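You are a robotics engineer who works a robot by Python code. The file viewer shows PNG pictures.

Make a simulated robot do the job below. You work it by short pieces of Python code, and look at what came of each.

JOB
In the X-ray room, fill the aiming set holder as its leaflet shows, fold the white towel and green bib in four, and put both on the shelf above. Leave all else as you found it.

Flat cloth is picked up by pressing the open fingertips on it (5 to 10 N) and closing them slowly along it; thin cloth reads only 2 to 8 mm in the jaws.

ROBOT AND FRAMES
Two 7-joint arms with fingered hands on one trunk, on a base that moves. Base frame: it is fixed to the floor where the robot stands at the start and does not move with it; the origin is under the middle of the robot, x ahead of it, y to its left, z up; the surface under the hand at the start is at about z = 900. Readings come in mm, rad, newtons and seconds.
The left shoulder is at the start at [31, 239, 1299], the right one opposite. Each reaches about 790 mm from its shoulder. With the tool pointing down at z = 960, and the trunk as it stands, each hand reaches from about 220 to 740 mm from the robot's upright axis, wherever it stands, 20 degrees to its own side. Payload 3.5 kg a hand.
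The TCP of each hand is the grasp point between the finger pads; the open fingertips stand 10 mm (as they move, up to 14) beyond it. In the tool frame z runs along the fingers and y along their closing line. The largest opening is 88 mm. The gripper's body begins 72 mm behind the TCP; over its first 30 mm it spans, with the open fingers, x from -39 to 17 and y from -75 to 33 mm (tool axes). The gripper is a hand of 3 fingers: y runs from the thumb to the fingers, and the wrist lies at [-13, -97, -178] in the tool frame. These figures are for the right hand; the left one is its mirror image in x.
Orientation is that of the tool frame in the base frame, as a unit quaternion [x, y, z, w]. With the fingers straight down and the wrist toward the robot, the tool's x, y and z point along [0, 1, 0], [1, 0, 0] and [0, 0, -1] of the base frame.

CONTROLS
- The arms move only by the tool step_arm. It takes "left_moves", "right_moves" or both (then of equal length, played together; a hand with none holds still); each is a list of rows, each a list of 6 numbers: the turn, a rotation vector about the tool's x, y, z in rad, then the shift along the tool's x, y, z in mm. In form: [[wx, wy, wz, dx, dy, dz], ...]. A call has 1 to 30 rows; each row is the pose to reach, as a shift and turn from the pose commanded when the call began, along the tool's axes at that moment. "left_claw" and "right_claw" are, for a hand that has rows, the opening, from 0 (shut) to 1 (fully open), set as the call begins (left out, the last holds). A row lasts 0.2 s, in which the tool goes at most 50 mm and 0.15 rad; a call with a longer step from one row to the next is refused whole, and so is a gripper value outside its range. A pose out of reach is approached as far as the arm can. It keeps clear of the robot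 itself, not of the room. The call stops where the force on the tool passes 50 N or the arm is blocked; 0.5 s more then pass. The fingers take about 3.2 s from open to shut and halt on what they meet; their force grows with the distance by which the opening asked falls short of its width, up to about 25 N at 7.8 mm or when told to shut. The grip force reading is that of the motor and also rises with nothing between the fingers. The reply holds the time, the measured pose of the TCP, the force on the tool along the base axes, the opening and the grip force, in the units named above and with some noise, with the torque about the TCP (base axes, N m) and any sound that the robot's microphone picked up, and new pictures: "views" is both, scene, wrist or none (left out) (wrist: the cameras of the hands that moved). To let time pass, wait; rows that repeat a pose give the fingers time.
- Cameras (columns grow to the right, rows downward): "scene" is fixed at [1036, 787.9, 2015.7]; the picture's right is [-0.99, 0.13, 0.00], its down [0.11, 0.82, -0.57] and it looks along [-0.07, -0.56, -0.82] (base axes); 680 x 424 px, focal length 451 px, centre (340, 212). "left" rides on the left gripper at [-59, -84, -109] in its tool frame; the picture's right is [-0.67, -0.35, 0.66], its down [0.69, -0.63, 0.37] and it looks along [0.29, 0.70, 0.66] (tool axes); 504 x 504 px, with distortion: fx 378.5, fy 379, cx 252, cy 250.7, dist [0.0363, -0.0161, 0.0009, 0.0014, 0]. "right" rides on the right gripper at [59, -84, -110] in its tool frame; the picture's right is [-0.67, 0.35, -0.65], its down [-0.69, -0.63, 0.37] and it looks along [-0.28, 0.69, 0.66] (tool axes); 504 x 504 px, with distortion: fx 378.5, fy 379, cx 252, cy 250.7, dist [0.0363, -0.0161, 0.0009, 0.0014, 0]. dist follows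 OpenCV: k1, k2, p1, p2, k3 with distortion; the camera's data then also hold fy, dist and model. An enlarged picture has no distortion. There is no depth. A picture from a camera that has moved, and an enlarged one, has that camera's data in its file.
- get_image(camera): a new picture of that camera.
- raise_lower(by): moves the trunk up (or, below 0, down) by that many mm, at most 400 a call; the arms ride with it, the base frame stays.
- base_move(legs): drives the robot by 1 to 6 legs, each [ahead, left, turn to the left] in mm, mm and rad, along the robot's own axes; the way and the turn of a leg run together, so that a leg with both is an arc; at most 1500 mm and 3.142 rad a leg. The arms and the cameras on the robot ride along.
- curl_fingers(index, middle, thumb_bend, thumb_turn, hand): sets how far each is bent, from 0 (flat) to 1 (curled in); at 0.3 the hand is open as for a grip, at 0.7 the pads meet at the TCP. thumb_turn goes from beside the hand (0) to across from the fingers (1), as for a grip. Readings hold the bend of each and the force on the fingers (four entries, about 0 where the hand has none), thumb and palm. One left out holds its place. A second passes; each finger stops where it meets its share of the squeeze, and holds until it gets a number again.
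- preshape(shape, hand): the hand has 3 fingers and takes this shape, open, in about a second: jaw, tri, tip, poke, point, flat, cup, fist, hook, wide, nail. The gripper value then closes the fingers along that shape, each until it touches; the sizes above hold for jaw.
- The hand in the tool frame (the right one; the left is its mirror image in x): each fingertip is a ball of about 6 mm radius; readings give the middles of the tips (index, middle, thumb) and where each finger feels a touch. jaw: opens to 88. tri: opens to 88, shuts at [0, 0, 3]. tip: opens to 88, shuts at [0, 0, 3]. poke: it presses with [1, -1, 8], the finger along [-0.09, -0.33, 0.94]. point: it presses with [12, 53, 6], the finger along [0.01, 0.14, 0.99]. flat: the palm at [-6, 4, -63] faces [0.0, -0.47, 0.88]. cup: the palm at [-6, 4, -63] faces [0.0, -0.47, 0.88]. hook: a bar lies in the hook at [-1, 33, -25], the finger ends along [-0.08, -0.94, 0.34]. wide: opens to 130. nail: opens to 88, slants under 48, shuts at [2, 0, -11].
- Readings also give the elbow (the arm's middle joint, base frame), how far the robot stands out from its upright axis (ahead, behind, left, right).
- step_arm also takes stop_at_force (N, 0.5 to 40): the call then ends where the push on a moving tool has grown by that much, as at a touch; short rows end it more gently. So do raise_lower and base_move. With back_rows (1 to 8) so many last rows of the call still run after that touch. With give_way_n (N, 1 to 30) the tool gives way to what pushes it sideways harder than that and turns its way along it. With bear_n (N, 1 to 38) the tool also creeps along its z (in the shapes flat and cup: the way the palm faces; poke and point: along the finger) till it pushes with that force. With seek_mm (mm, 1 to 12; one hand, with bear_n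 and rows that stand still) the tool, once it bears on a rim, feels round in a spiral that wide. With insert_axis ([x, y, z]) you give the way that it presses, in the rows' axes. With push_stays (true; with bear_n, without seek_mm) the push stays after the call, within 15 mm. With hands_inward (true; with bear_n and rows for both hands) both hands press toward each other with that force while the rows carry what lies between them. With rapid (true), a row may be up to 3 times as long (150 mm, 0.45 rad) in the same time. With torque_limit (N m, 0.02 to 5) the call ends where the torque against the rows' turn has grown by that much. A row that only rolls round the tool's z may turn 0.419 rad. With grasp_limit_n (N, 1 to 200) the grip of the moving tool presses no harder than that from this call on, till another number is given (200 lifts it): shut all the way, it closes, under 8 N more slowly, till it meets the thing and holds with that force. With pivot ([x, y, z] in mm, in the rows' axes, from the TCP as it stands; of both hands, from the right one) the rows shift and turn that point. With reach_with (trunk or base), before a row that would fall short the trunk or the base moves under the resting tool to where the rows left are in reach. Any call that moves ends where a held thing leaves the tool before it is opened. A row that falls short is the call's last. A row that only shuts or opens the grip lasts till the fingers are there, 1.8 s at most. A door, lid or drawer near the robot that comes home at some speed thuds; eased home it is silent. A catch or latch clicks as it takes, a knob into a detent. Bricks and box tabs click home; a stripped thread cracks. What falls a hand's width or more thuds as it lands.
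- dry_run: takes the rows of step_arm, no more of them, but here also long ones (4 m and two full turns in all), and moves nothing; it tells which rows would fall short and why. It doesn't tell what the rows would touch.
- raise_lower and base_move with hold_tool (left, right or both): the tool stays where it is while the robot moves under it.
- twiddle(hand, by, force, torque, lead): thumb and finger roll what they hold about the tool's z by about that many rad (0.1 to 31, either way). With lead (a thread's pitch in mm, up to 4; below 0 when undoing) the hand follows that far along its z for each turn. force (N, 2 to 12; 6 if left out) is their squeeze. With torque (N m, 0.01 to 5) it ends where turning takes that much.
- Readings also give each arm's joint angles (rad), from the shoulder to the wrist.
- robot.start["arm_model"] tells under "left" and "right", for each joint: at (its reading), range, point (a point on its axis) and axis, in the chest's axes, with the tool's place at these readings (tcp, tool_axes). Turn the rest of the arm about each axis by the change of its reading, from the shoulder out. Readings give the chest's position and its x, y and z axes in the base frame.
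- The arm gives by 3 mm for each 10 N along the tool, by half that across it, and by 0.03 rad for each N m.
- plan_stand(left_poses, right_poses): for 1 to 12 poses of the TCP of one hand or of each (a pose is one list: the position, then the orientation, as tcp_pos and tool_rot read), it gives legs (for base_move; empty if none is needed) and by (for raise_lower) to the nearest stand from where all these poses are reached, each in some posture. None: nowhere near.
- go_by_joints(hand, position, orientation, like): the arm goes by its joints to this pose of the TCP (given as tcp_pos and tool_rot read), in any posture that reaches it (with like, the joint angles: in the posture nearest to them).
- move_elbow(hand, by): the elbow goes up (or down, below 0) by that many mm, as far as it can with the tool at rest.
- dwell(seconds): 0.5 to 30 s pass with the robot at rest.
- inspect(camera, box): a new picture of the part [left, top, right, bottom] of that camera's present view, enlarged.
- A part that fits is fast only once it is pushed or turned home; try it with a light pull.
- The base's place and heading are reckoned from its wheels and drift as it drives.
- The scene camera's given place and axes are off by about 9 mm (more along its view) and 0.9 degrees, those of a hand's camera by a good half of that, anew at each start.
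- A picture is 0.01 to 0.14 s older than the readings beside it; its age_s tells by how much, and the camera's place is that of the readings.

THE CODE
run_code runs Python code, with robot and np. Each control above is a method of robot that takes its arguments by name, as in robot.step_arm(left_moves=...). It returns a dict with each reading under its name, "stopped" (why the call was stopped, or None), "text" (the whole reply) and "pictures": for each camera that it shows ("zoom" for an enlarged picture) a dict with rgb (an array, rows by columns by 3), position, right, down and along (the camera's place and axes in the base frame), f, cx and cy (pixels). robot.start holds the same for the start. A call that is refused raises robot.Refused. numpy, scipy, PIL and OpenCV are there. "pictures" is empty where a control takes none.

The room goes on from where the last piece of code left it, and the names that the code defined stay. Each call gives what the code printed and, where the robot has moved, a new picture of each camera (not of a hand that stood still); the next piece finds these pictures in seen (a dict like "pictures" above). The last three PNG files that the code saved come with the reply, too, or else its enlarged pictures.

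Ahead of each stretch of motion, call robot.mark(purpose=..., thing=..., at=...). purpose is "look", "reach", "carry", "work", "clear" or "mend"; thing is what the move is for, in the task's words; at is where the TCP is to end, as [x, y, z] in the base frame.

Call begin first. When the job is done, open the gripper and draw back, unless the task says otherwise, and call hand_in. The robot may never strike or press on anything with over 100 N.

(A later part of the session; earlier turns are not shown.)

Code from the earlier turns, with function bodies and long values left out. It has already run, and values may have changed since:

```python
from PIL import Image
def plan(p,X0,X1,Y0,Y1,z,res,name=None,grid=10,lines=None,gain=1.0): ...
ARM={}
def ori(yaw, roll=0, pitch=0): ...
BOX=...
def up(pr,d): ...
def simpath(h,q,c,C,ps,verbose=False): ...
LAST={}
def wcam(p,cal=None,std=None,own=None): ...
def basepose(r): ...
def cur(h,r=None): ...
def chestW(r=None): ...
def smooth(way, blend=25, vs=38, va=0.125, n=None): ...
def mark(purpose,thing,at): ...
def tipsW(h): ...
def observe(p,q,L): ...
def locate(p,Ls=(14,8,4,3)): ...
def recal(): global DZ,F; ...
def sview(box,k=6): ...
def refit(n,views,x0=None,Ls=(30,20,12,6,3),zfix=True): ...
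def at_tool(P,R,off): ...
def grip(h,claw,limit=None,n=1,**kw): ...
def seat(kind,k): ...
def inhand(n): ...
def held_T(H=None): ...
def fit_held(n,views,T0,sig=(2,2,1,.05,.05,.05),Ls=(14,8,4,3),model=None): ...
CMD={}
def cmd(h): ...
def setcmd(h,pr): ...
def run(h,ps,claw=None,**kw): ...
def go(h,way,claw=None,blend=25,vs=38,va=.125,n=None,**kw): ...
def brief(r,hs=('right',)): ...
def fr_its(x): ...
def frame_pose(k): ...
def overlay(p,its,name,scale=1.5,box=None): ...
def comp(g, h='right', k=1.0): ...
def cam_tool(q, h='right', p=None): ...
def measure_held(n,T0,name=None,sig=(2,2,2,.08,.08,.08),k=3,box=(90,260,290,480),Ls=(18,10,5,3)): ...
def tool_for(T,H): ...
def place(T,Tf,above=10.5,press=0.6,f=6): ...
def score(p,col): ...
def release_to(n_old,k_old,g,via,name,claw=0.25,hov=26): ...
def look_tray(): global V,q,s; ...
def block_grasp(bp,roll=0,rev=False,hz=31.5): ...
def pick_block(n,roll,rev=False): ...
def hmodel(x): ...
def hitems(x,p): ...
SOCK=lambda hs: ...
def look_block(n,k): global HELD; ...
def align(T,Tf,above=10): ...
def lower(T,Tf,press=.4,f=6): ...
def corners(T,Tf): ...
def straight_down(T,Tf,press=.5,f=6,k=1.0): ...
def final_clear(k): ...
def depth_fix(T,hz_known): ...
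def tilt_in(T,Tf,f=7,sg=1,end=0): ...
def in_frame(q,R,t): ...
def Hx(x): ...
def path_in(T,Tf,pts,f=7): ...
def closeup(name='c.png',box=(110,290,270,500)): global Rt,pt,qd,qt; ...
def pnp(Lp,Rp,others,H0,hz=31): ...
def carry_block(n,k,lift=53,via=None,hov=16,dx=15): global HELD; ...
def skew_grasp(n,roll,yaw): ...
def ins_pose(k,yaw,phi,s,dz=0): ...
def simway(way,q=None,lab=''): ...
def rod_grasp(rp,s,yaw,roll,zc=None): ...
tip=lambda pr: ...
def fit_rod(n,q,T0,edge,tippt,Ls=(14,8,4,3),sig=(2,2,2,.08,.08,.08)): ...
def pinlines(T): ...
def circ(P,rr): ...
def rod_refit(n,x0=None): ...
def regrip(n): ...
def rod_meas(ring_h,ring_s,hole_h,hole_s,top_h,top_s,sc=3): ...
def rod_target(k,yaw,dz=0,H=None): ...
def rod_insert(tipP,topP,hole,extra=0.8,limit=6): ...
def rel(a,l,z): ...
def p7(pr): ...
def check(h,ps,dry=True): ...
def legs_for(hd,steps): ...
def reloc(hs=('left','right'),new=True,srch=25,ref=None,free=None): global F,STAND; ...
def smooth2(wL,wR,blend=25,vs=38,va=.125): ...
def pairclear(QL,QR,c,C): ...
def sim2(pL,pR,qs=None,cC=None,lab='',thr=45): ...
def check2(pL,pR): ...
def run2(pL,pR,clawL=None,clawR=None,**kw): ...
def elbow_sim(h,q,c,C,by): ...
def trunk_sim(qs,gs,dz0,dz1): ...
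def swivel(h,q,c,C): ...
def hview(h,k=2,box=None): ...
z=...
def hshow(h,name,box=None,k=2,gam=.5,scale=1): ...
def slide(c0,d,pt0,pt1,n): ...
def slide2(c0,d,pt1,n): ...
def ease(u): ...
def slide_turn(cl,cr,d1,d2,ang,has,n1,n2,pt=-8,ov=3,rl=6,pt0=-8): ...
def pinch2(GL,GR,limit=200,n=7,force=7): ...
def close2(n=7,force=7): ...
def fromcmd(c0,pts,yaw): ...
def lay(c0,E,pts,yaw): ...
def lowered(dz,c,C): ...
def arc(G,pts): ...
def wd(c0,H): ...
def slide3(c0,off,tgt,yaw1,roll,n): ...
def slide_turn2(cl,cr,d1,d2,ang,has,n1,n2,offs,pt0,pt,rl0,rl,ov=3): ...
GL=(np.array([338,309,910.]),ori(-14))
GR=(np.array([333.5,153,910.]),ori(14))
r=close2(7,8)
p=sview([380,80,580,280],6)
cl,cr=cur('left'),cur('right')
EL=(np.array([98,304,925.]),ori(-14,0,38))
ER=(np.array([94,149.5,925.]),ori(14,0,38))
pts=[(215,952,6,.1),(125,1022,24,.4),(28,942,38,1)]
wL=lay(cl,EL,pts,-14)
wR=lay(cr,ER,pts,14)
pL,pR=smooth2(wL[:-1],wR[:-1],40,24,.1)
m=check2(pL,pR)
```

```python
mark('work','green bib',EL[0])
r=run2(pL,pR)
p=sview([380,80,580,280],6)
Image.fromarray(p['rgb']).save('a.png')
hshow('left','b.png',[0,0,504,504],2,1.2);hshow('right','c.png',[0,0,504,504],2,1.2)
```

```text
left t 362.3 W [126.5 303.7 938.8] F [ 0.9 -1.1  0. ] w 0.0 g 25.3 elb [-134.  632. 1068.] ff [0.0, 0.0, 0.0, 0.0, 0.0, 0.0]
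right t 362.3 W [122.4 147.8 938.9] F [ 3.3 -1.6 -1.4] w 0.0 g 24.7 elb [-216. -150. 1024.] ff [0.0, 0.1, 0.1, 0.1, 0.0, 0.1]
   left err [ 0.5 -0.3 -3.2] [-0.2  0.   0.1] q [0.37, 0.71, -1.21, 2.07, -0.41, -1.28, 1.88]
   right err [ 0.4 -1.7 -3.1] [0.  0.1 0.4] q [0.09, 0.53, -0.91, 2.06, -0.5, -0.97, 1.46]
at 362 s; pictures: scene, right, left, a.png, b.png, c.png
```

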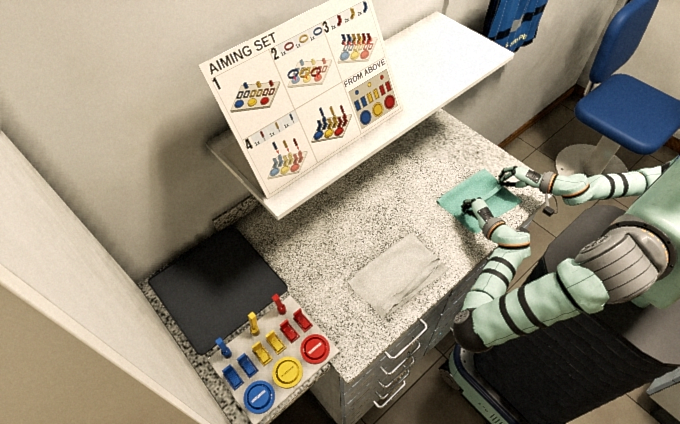

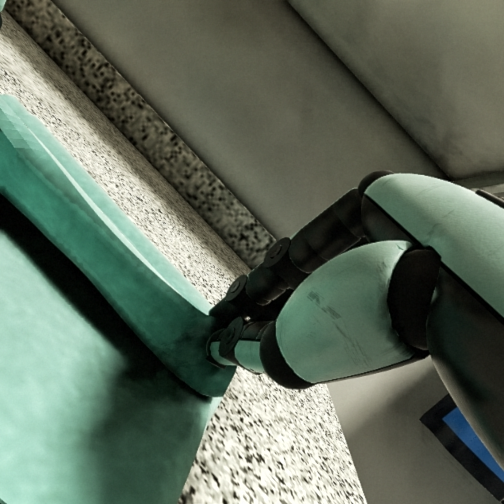

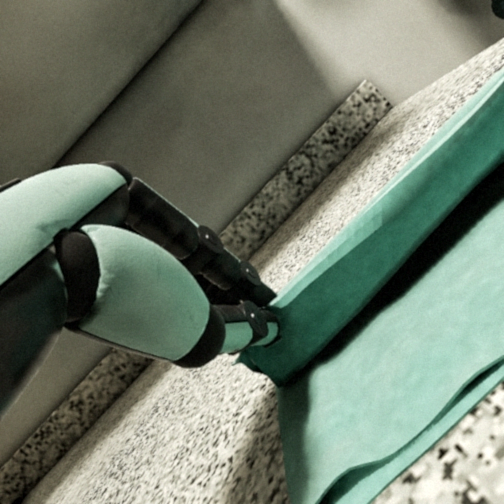

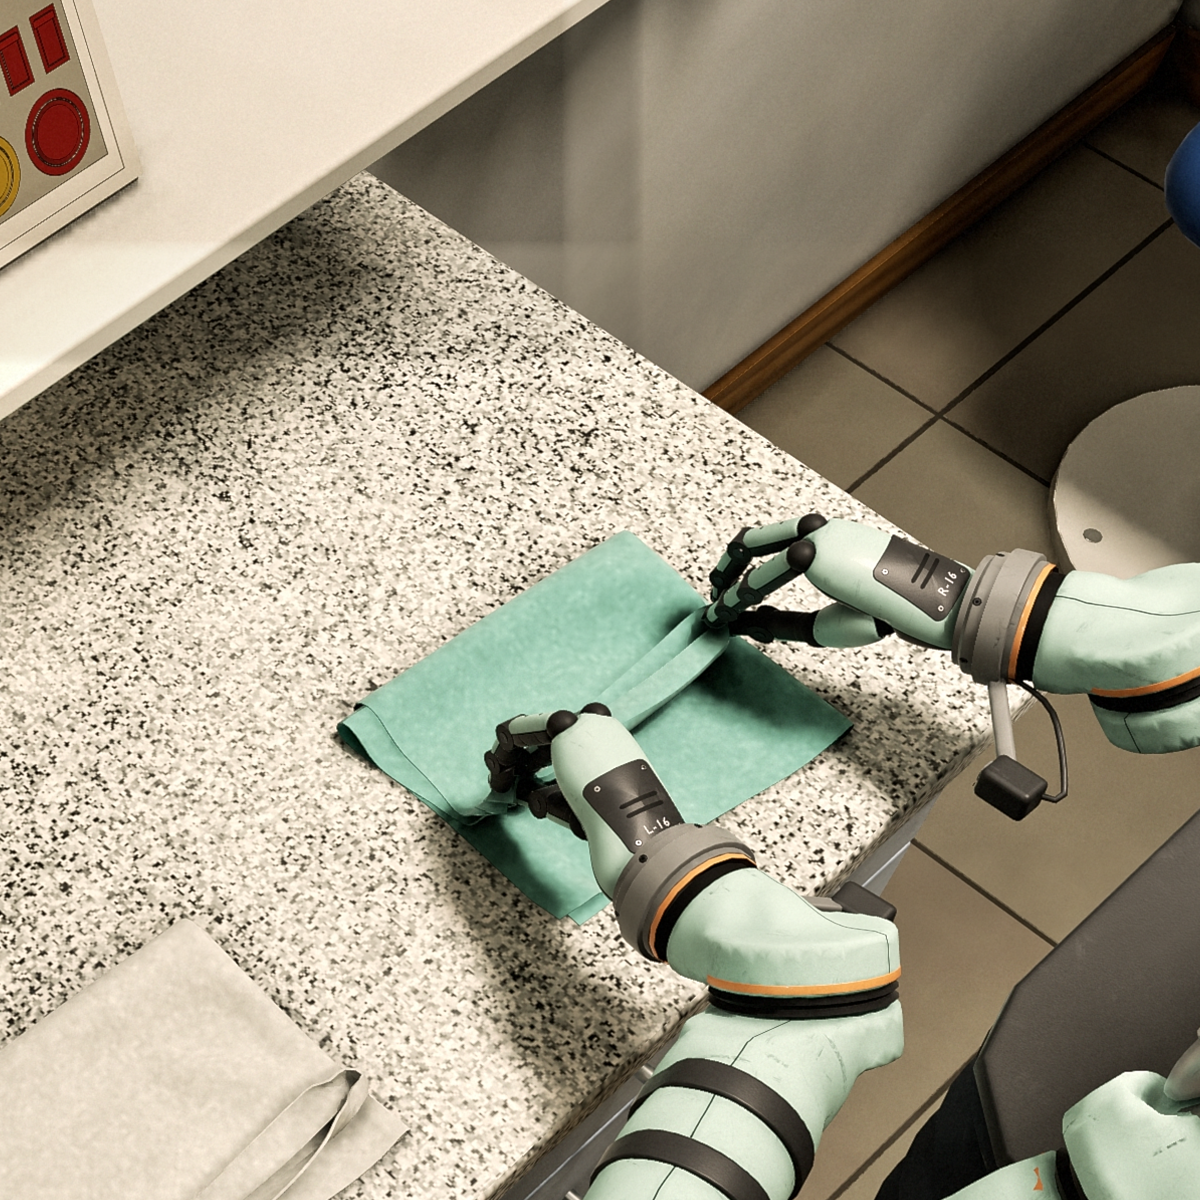

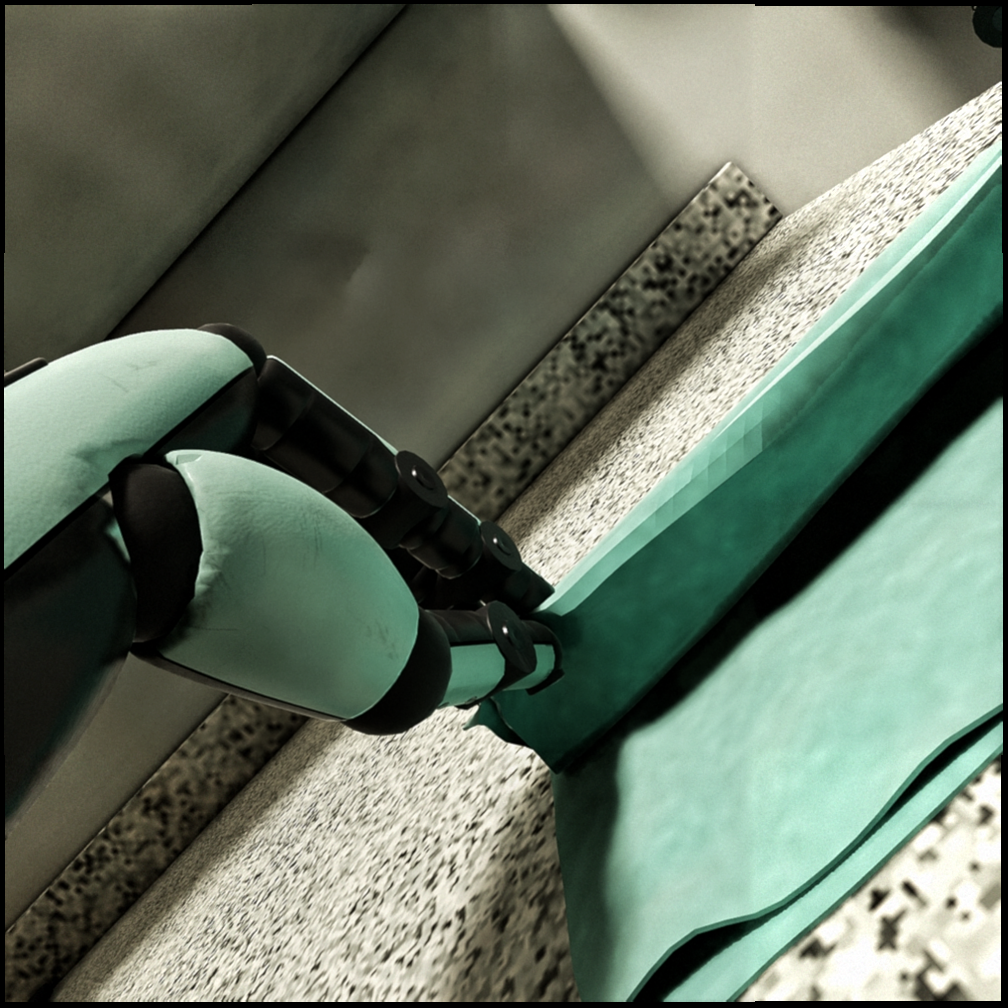

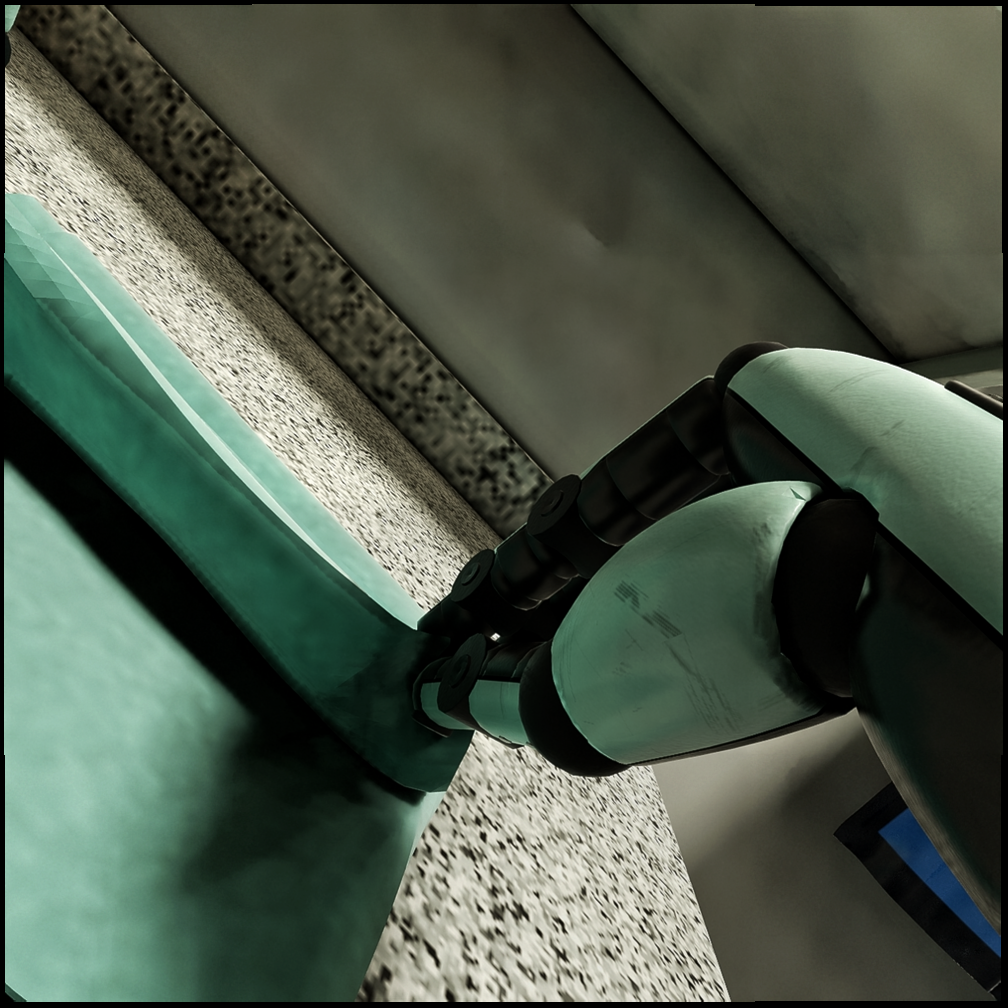

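```python
plan(p,20,280,80,380,903,0.3,'a.png',grid=10)
pl=hview('left',3);plan(pl,20,280,80,380,902,0.3,'b.png',grid=10)
print(cmd('left')[0],cmd('right')[0])
```

```text
[126. 304. 942.] [122.  149.5 942. ]
at 362 s; pictures: a.png, b.png
```

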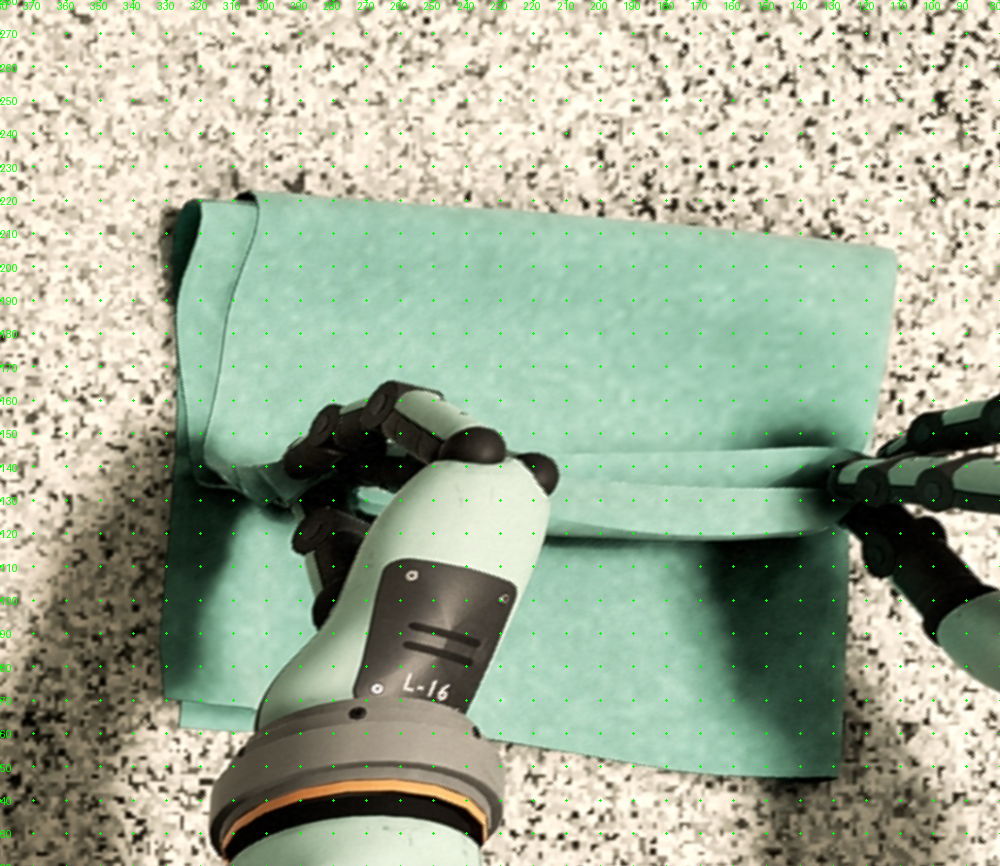

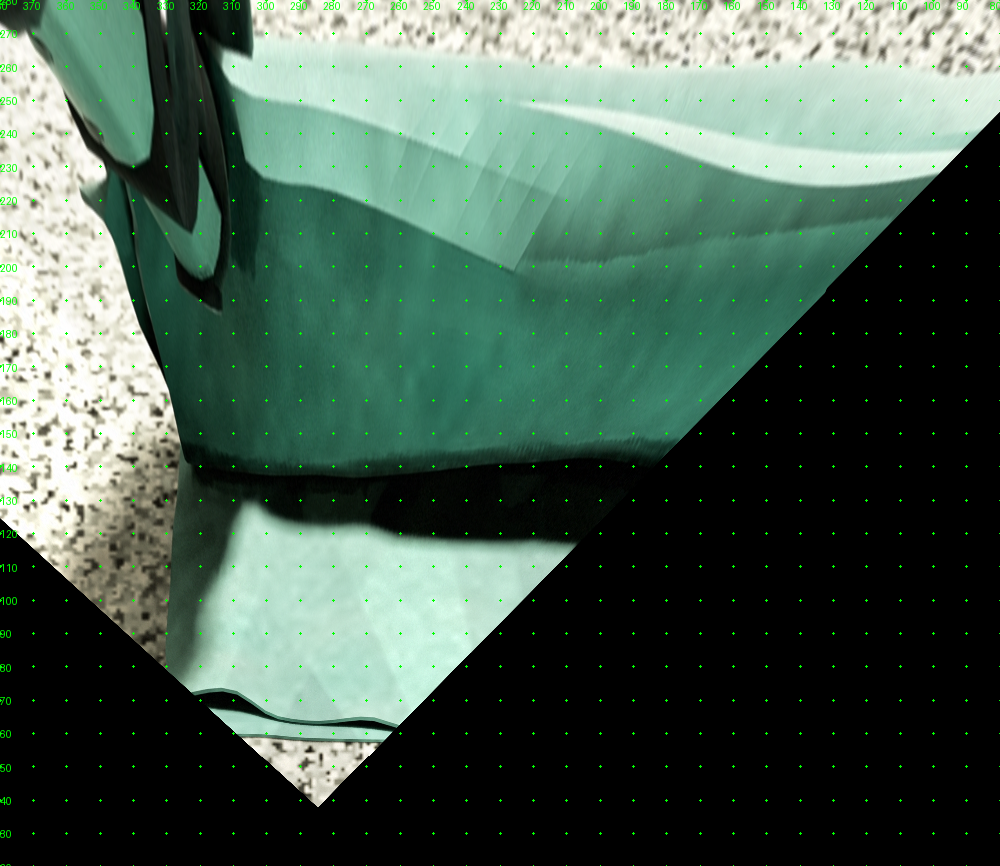

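```python
EL=(np.array([98,304.5,927.]),ori(-14,0,38));ER=(np.array([84,150.5,927.]),ori(14,0,38))
wL=[cmd('left'),(EL[0]+[8,0,8],EL[1]),EL];wR=[cmd('right'),(ER[0]+[10,0,9],ER[1]),ER]
pL,pR=smooth2(wL,wR,8,14,.1)
m=check2(pL,pR);print(len(pL),m)
if m>15:
    mark('work','green bib',EL[0])
    r=run2(pL,pR);print(tipsW('left'),tipsW('right'))
    p=sview([410,130,560,260],6)
    plan(p,20,280,80,380,903,0.3,'a.png',grid=10)
```

```text
left err 0.2 {'counter': (28, 9, 4)} margins [1.46 1.11 1.31 0.47 2.37 1.57 1.09] elbow [-152.  634. 1062.]
 right err 0.3 {'counter': (28, 9, 4)} margins [1.15 0.92 1.61 0.47 2.23 1.87 1.49] elbow [-249. -148. 1021.]
 pair 56
dry: ['every row is in reach']
5 28
left t 364.3 W [ 98.  304.2 924.1] F [ 0.4 -1.2 -0.3] w 0.0 g 25.1 elb [-155.  633. 1060.] ff [0.0, 0.1, 0.1, 0.0, 0.0, 0.0]
right t 364.3 W [ 84.4 148.2 924.2] F [ 2.3 -0.9  0.3] w 0.0 g 25.1 elb [-247. -151. 1023.] ff [0.0, 0.0, 0.0, 0.1, 0.0, 0.0]
   left err [-0.  -0.3 -2.9] [-0.2  0.   0.1] q [0.3, 0.71, -1.24, 2.08, -0.5, -1.29, 1.91]
   right err [ 0.4 -2.3 -2.8] [-0.1  0.1  0.2] q [-0.0, 0.54, -0.96, 2.08, -0.64, -0.96, 1.52]
[[ 99.9 298.6 923.6]
 [103.8 311.5 922.2]
 [ 93.6 305.2 916.9]] [[ 87.  154.1 922.9]
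 [ 92.5 140.6 923. ]
 [ 80.6 146.3 918.1]]
at 364 s; pictures: scene, right, left, a.png
```

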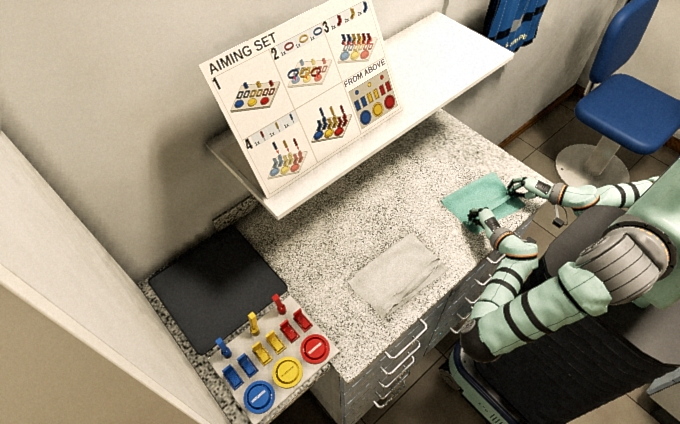

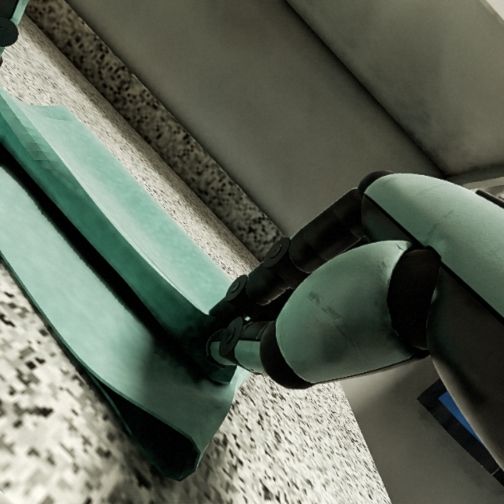

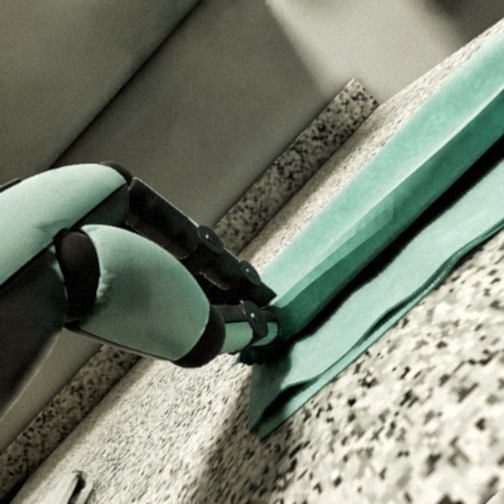

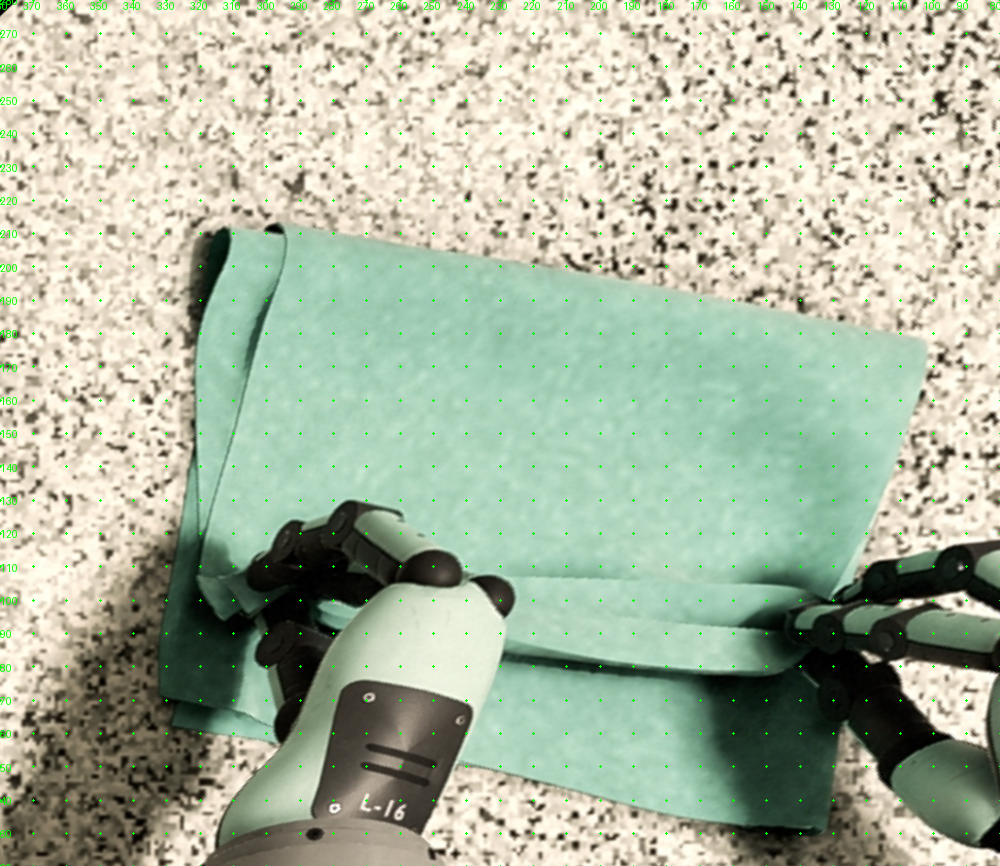

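```python
cl,cr=cmd('left'),cmd('right')
mark('clear','green bib',cl[0]+[-30,0,70])
pL=[(cl[0]+[0,0,dz],cl[1]) for dz in (2,4,5)];pR=[(cr[0]+[0,0,dz],cr[1]) for dz in (2,4,5)]
wL=fromcmd(pL[-1],[(-16,3,14,36),(-26,10,70,24)],-14);wR=fromcmd(pR[-1],[(-16,-3,14,36),(-20,-6,70,24)],14)
a,b=smooth2(wL,wR,10,18,.1)
pL+=[pL[-1]]+a;pR+=[pR[-1]]+b
m=check2(pL,pR);print(len(pL),m)
if m>15:
    r=run2(pL,pR,.32,.32)
    p=sview([410,130,560,260],6)
    plan(p,0,260,80,380,903,0.3,'a.png',grid=10)
```

```text
left err 0.1 {'counter': (30, 9, 0)} margins [1.44 1.11 1.33 0.12 2.38 1.23 1.1 ] elbow [-143.  641. 1072.]
 right err 0.2 {'counter': (30, 9, 0)} margins [1.13 0.87 1.61 0.14 2.24 1.36 1.49] elbow [-228. -133. 1016.]
 pair 57
dry: ['every row is in reach']
10 30
left t 367.2 W [ 72.9 314.2 999.3] F [ 0.2 -0.2 -0.8] w 29.4 g 0.1 elb [-142.  640. 1071.] ff [0.1, 0.0, 0.0, 0.0, 0.1, 0.0]
right t 367.2 W [ 65.  142.  998.8] F [ 2.2 -2.6 -0.9] w 28.9 g 0.0 elb [-224. -140. 1019.] ff [0.0, 0.0, 0.1, 0.1, 0.0, 0.0]
   left err [ 0.9 -0.3 -2.7] [ 0.1 -0.1  0. ] q [0.33, 0.74, -1.05, 2.44, 0.16, -1.64, 1.62]
   right err [ 1.  -2.5 -3.2] [0.1 0.3 0.6] q [0.06, 0.49, -0.83, 2.43, 0.09, -1.49, 1.19]
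at 367 s; pictures: scene, right, left, a.png
```

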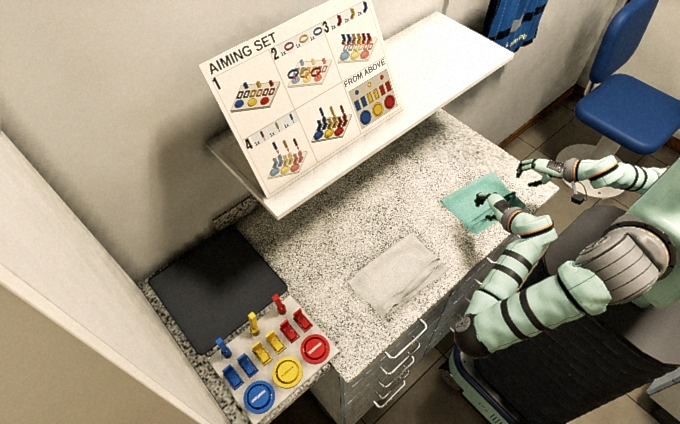

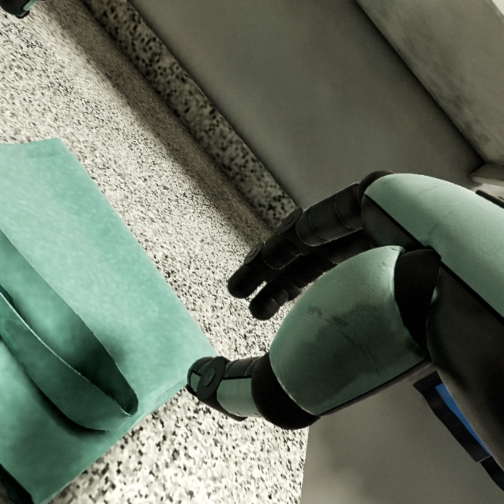

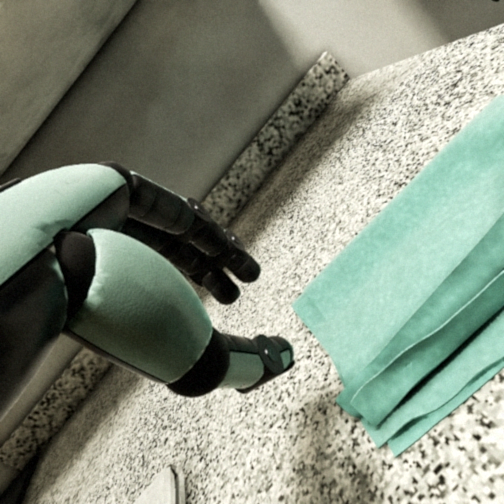

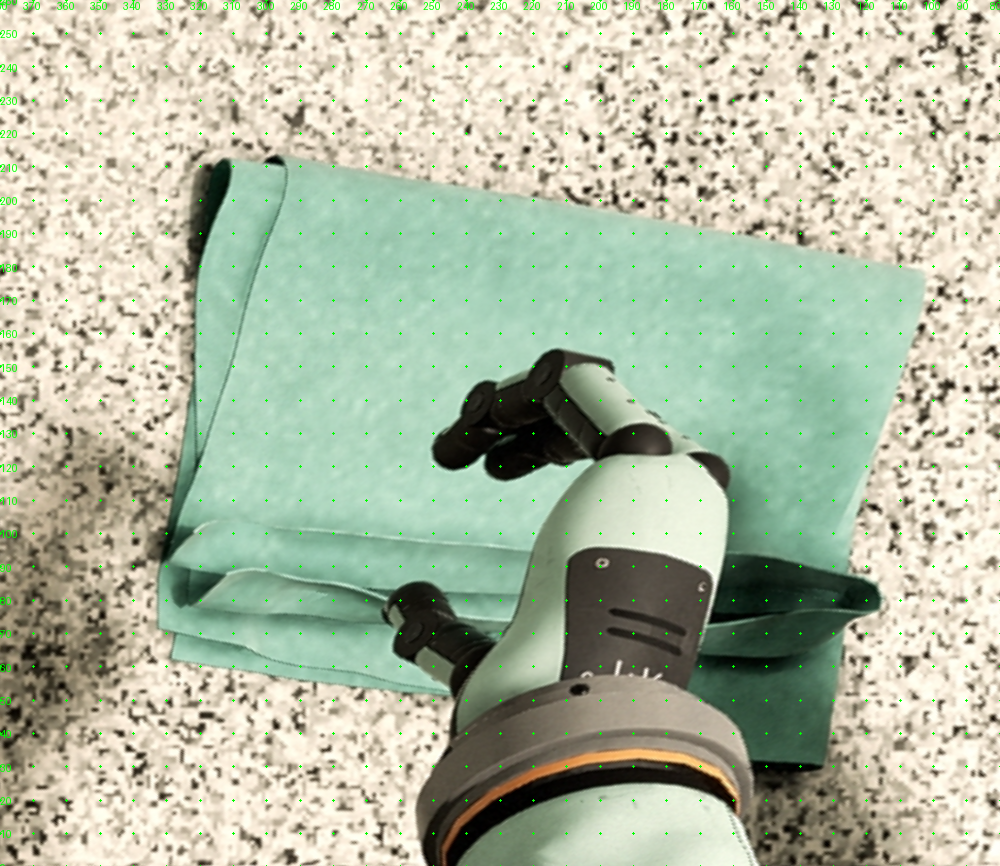

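```python
p=sview([310,210,460,340],6)
plan(p,0,260,430,750,903,0.3,'a.png',grid=10)
p=sview([350,0,530,130],6)
Image.fromarray(p['rgb']).save('b.png')
plan(p,250,620,-40,480,1229,0.5,'c.png',grid=20)
```

```text
at 367 s; pictures: a.png, b.png, c.png
```

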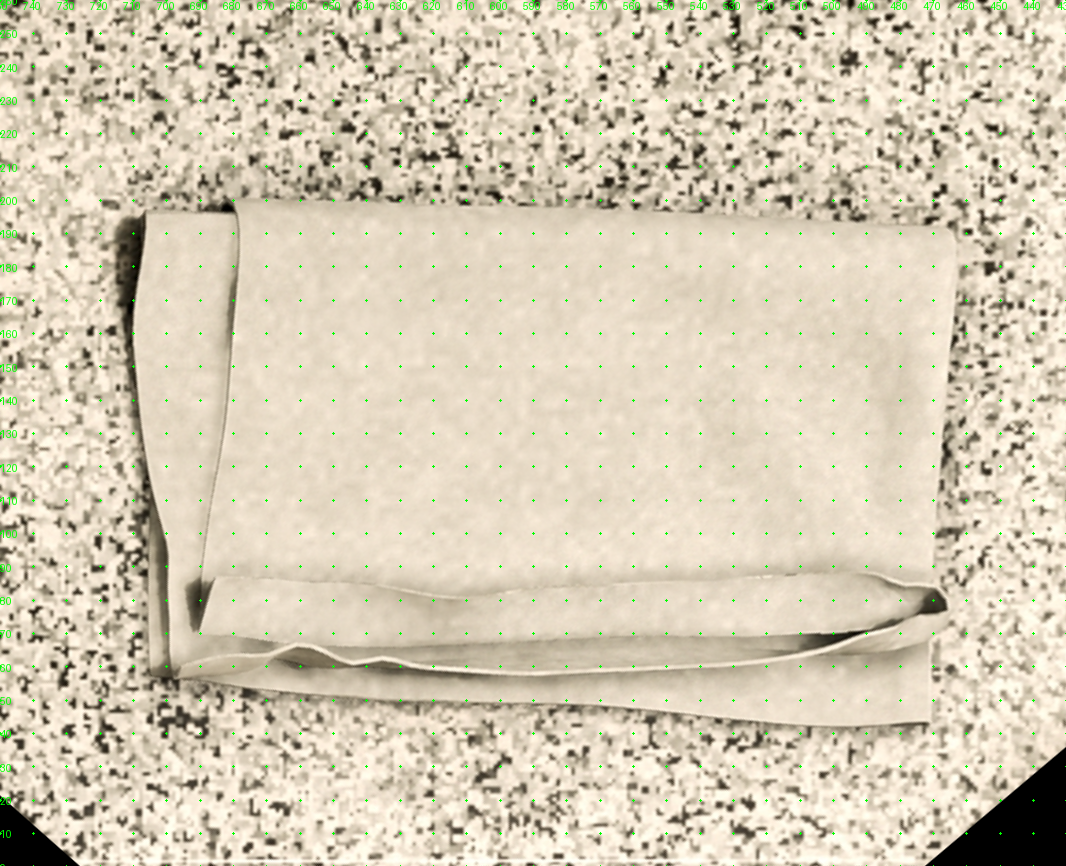

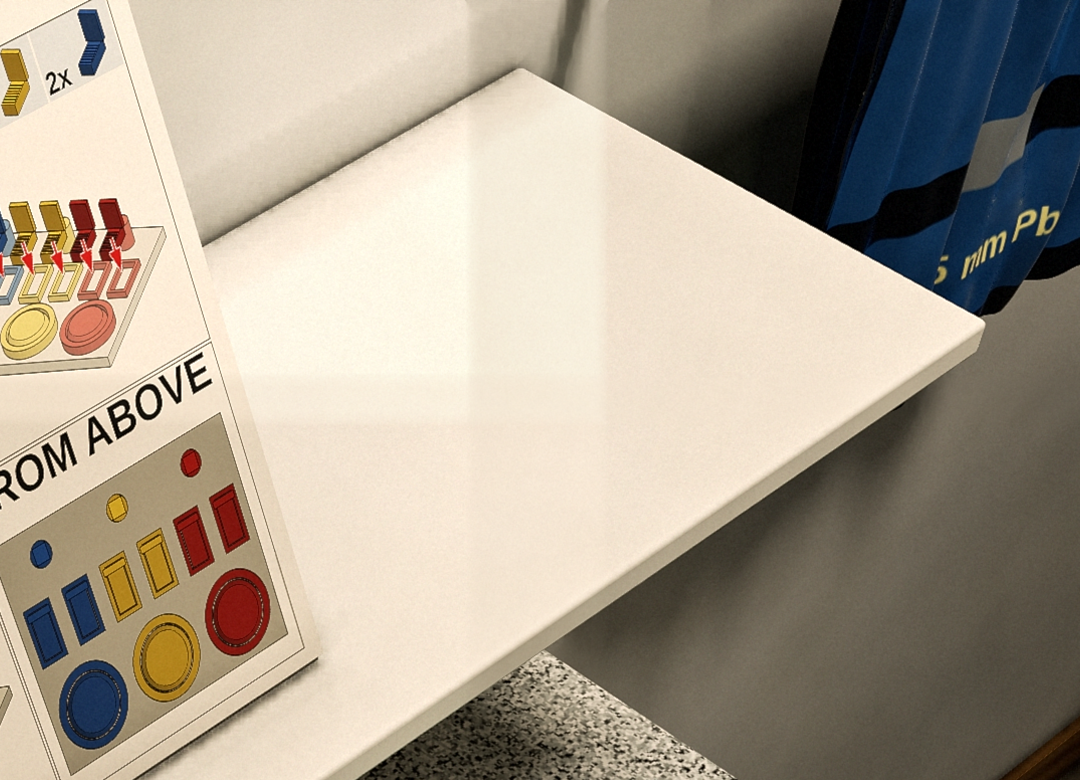

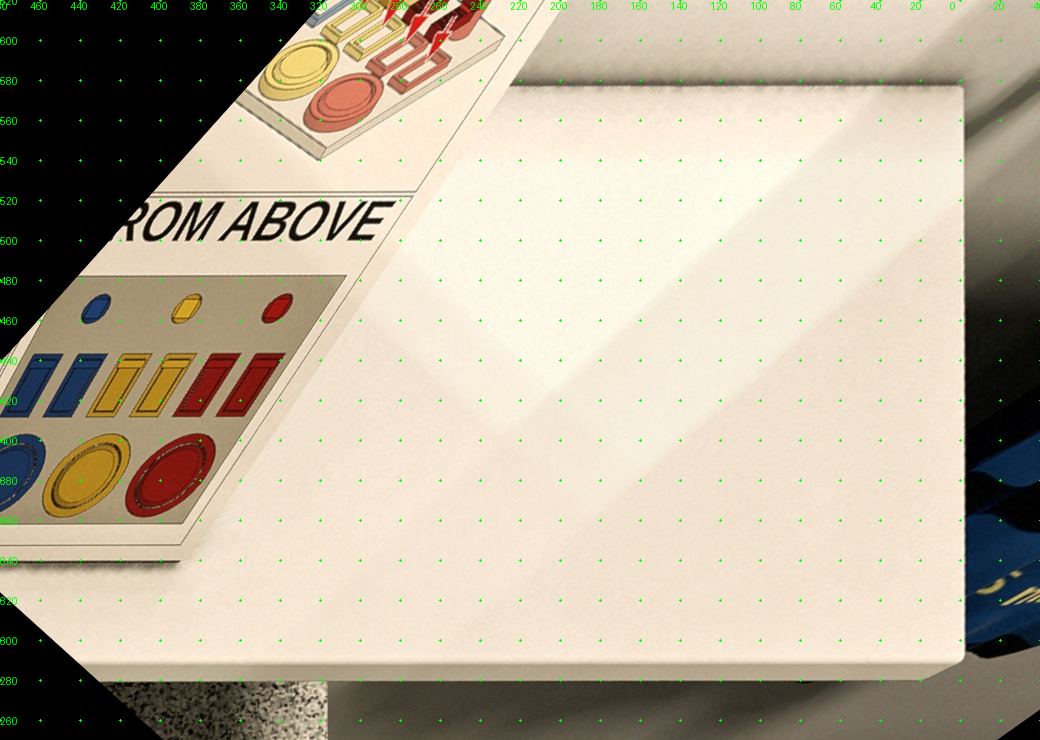

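```python
BOX['bib']=([28,100,900],[214,333,925])
c,C=chestW();bp,hd=basepose(LAST['r']);print(bp,hd,c)
def atY(Y,dz=0): return (c+[0,Y-bp[1],dz],C)
def leveled(yaw,roll,h):
    # pitch that puts thumb tip level with the lower finger tip (open jaw)
    s=1 if h=='right' else -1
    T=np.array([[5*s,49,2],[-9*s,50,3],[0,-50,1.]])
    best=min(np.arange(-6,6,.1),key=lambda pt:abs((T@ori(yaw,roll,pt).T)[:2,2].min()-(ori(yaw,roll,pt)@T[2])[2]))
    R=ori(yaw,roll,best);return R,-(T@R.T)[:,2].min()+6
def turnpath(h,H0,H1,y0,y1,r0,r1,n,z0=1231,late=.45):
    out=[]
    for k in range(n+1):
        v=ease(k/n);u=ease(max(0,(k/n-late)/(1-late)))
        R,dz=leveled(y0+(y1-y0)*v,r0+(r1-r0)*v,h)
        out.append((np.r_[np.array(H0)+(np.array(H1)-H0)*u,z0+dz],R))
    return out
def chain(Y1,Y2,dz,pt=35):
    qs=[np.array(LAST['r'][h+'_joint angles']) for h in('left','right')]
    sh=np.array([0,Y1-bp[1],0])
    cl,cr=[(cmd(h)[0]+sh,cmd(h)[1]) for h in('left','right')]
    GL=(np.array([180,662,910.]),ori(-7));GR=(np.array([174,484,910.]),ori(7))
    pL,pR=smooth2([cl,up(GL,35),GL],[cr,up(GR,35),GR]);qs=sim2(pL,pR,qs,atY(Y1),'reach')
    UL=(np.array([150,662,1100.]),ori(-7,0,20));UR=(np.array([150,484,1100.]),ori(7,0,20))
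    pL,pR=smooth2([GL,UL],[GR,UR]);qs=sim2(pL,pR,qs,atY(Y1),'lift')
    sh=np.array([0,Y2-Y1,dz]);UL,UR=[(g[0]+sh,g[1]) for g in(UL,UR)]
    w=lambda U,Y,yaw:[U,(np.array([190,Y,1290.]),ori(yaw,0,pt)),(np.array([300,Y,1290.]),ori(yaw,0,pt)),(np.array([445,Y,1254.]),ori(yaw,0,pt))]
    pL,pR=smooth2(w(UL,290,-7),w(UR,112,7));qs=sim2(pL,pR,qs,atY(Y2,dz),'lay')
    print(np.round(qs,2))
    return qs,pL[-1],pR[-1]
for dz in (0,80):
    print('--- dz',dz)
    qs,eL,eR=chain(480,260,dz)
    for h,i,y0,y1,r0,r1 in (('right',1,-20,70,15,-15),('right',1,-35,55,20,-10),('left',0,-60,30,15,-15)):
        tp=turnpath(h,(372,272),(362,296),y0,y1,r0,r1,16)
        e=(eL,eR)[i]
        ps=smooth([e,up(e,35),up(tp[0],35),tp[0]])+tp
        cC=atY(260,dz);q,err,w,Q=simpath(h,qs[i],*cC,ps)
        mg=np.minimum(Q-ARM[h]['rng'][:,0],ARM[h]['rng'][:,1]-Q).min(0)
        with np.printoptions(precision=2):print(h,y0,y1,'err',err,w,mg,q)
```

```text
[-268.9  223.5] -0.5190758569514144 [-292.1  224.3 1293.2]
--- dz 0
reach left err 0.4 {'towel': (21, 9, 6)} margins [1.49 1.16 1.55 0.14 2.06 1.24 1.38] elbow [ -88.  913. 1120.]
reach right err 0.3 {'towel': (21, 9, 6)} margins [1.24 0.44 1.75 0.18 2.42 1.07 1.79] elbow [-111.  254. 1026.]
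reach pair 27
lift left err 0.3 {'towel': (31, 9, 0)} margins [1.68 1.26 1.67 0.11 2.04 1.19 1.35] elbow [ -98.  956. 1173.]
lift right err 0.4 {'towel': (31, 9, 0)} margins [1.57 0.35 1.88 0.43 2.47 0.81 1.77] elbow [-110.  284. 1029.]
lift pair 28
lay left err 0.1 {'shelf': (30, 9, 14), 'leaflet': (35, 1, 14)} margins [1.56 0.85 1.68 0.1  1.74 0.51 1.04] elbow [  68.  522. 1279.]
lay right err 0.3 {'shelf': (30, 9, 14)} margins [1.62 0.35 1.94 0.19 2.09 0.52 1.8 ] elbow [  39.   -2. 1187.]
lay pair 36
[[ 1.4  0.4 -0.9  1.1  0.6 -1.1  1.3]
 [ 1.1  0.3 -0.1  1.2  0.5 -1.2  0.6]]
right -20 70 err 0.3 {'shelf': (42, 9, 0), 'leaflet': (49, 4, 9)} [1.43 0.25 2.45 0.64 1.82 0.94 1.56] [ 1.53 -0.02  0.1   0.67  1.05 -1.74 -0.31]
right -35 55 err 0.3 {'shelf': (41, 9, 0), 'leaflet': (32, 4, 9)} [1.43 0.18 2.4  0.66 1.97 0.92 1.3 ] [ 1.54 -0.05  0.13  0.69  0.89 -1.74 -0.02]
left -60 30 err 0.4 {'shelf': (41, 9, 0), 'leaflet': (9, 3, 12)} [1.31 0.83 1.41 0.83 1.14 1.09 0.85] [ 1.66  0.51 -1.16  1.16  1.5  -1.78  2.15]
--- dz 80
reach left err 0.4 {'towel': (21, 9, 6)} margins [1.49 1.16 1.55 0.14 2.06 1.24 1.38] elbow [ -88.  913. 1120.]
reach right err 0.3 {'towel': (21, 9, 6)} margins [1.24 0.44 1.75 0.18 2.42 1.07 1.79] elbow [-111.  254. 1026.]
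reach pair 27
lift left err 0.3 {'towel': (31, 9, 0)} margins [1.68 1.26 1.67 0.11 2.04 1.19 1.35] elbow [ -98.  956. 1173.]
lift right err 0.4 {'towel': (31, 9, 0)} margins [1.57 0.35 1.88 0.43 2.47 0.81 1.77] elbow [-110.  284. 1029.]
lift pair 28
lay left err 0.4 {'shelf': (30, 9, 13), 'leaflet': (35, 1, 13)} margins [1.66 0.83 1.56 0.11 2.02 0.72 1.17] elbow [  62.  526. 1326.]
lay right err 0.3 {'shelf': (30, 9, 13)} margins [1.61 0.36 1.93 0.18 2.22 0.81 1.8 ] elbow [  21.  -27. 1237.]
lay pair 36
[[ 1.3  0.4 -1.   1.1  0.5 -1.   1.4]
 [ 1.   0.3 -0.3  1.2  0.5 -1.   0.7]]
right -20 70 err 0.3 {'shelf': (42, 9, 0), 'leaflet': (49, 4, 9)} [1.62 0.27 2.29 0.73 1.76 1.06 1.54] [ 1.35  0.   -0.11  0.77  1.11 -1.59 -0.35]
right -35 55 err 0.3 {'shelf': (41, 9, 0), 'leaflet': (32, 4, 9)} [1.62 0.18 2.29 0.76 1.92 1.02 1.29] [ 1.34 -0.04 -0.06  0.79  0.94 -1.6  -0.05]
left -60 30 err 0.4 {'shelf': (41, 9, 0), 'leaflet': (9, 3, 12)} [1.33 0.84 1.16 0.93 1.13 1.32 0.79] [ 1.63  0.52 -1.4   1.21  1.45 -1.54  2.22]
at 367 s; pictures: none, as the robot has not moved
```

```python
bp,hd=basepose(LAST['r'])
legs=legs_for(hd,[(0,480-bp[1],0)]);print(legs)
mark('reach','white towel',np.array([176,660,945.]))
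r=robot.base_move(legs=legs);brief(r,('left','right'));print(r['stopped'],basepose(r));CMD.clear()
HL=(np.array([176,660,945.]),ori(-7));HR=(np.array([171,484,945.]),ori(7))
pL,pR=smooth2([cur('left'),HL],[cur('right'),HR],0,34,.11)
m=check2(pL,pR);print(len(pL),m)
if m>20 and not r['stopped']:
    r=run2(pL,pR,.33,.33)
    pics=reloc()
    plan(wcam(pics[0]),40,260,430,750,904,0.3,'a.png',grid=10)
    plan(wcam(pics[1]),40,260,430,750,904,0.3,'b.png',grid=10)
    print(cur('left')[0],cur('right')[0])
```

```text
[[-2.323907361668855, 256.50671128209115, np.float64(0.0)]]
left t 369.6 W [ 74.  571.7 998.9] F [ 0.4 -0.5 -0.9] w 29.4 g 0.0 elb [-141.  898. 1071.] ff [0.0, 0.1, 0.0, 0.0, 0.0, 0.0]
right t 369.6 W [ 65.7 399.1 999. ] F [ 2.9 -3.5  0.9] w 28.9 g 0.0 elb [-225.  115. 1019.] ff [0.0, 0.0, 0.1, 0.0, 0.0, 0.0]
None (array([-268.8,  480.1]), np.float64(-0.8628505340299086))
 left err 0.0 {} margins [1.49 1.16 1.54 0.15 2.01 1.25 1.38] elbow [ -81.  921. 1132.]
 right err 0.1 {} margins [1.24 0.41 1.75 0.18 2.41 1.05 1.8 ] elbow [-111.  264. 1027.]
 pair 25
dry: ['every row is in reach']
6 25
left t 371.2 W [175.5 659.6 946.2] F [-0.1  0.1 -1.7] w 29.9 g 0.2 elb [ -82.  921. 1133.] ff [0.0, 0.0, 0.1, 0.1, 0.0, 0.0]
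right t 371.2 W [170.8 482.7 945.9] F [ 0.  -3.2  0.9] w 28.9 g 0.1 elb [ -79.  228. 1044.] ff [0.0, 0.0, 0.1, 0.0, 0.0, 0.0]
   left err [-0.5 -0.4  1.2] [-0.1  0.1  0.4] q [0.56, 0.88, -0.87, 2.02, 0.86, -1.47, 1.45]
   right err [-0.2 -1.3  0.9] [ 0.2 -0.3 -0.2] q [0.55, 0.15, -0.78, 1.74, 0.59, -1.84, 1.41]
matches [0, 10]
stand [-1.1 -7.6] -0.45 -> [-1.4 -3. ] -0.44 med 0.07 [[0.1, -0.0, -0.1]]
matches [0, 10]
stand [-1.4 -3. ] -0.44 -> [-1.2 -3. ] -0.44 med 0.05 [[0.1, -0.0, -0.1]]
(array([-268.8,  484.4]), np.float64(-0.8527840263709724))
[175.4 664.1 946.2] [170.7 487.2 945.9]
at 371 s; pictures: scene, right, left, a.png, b.png
```

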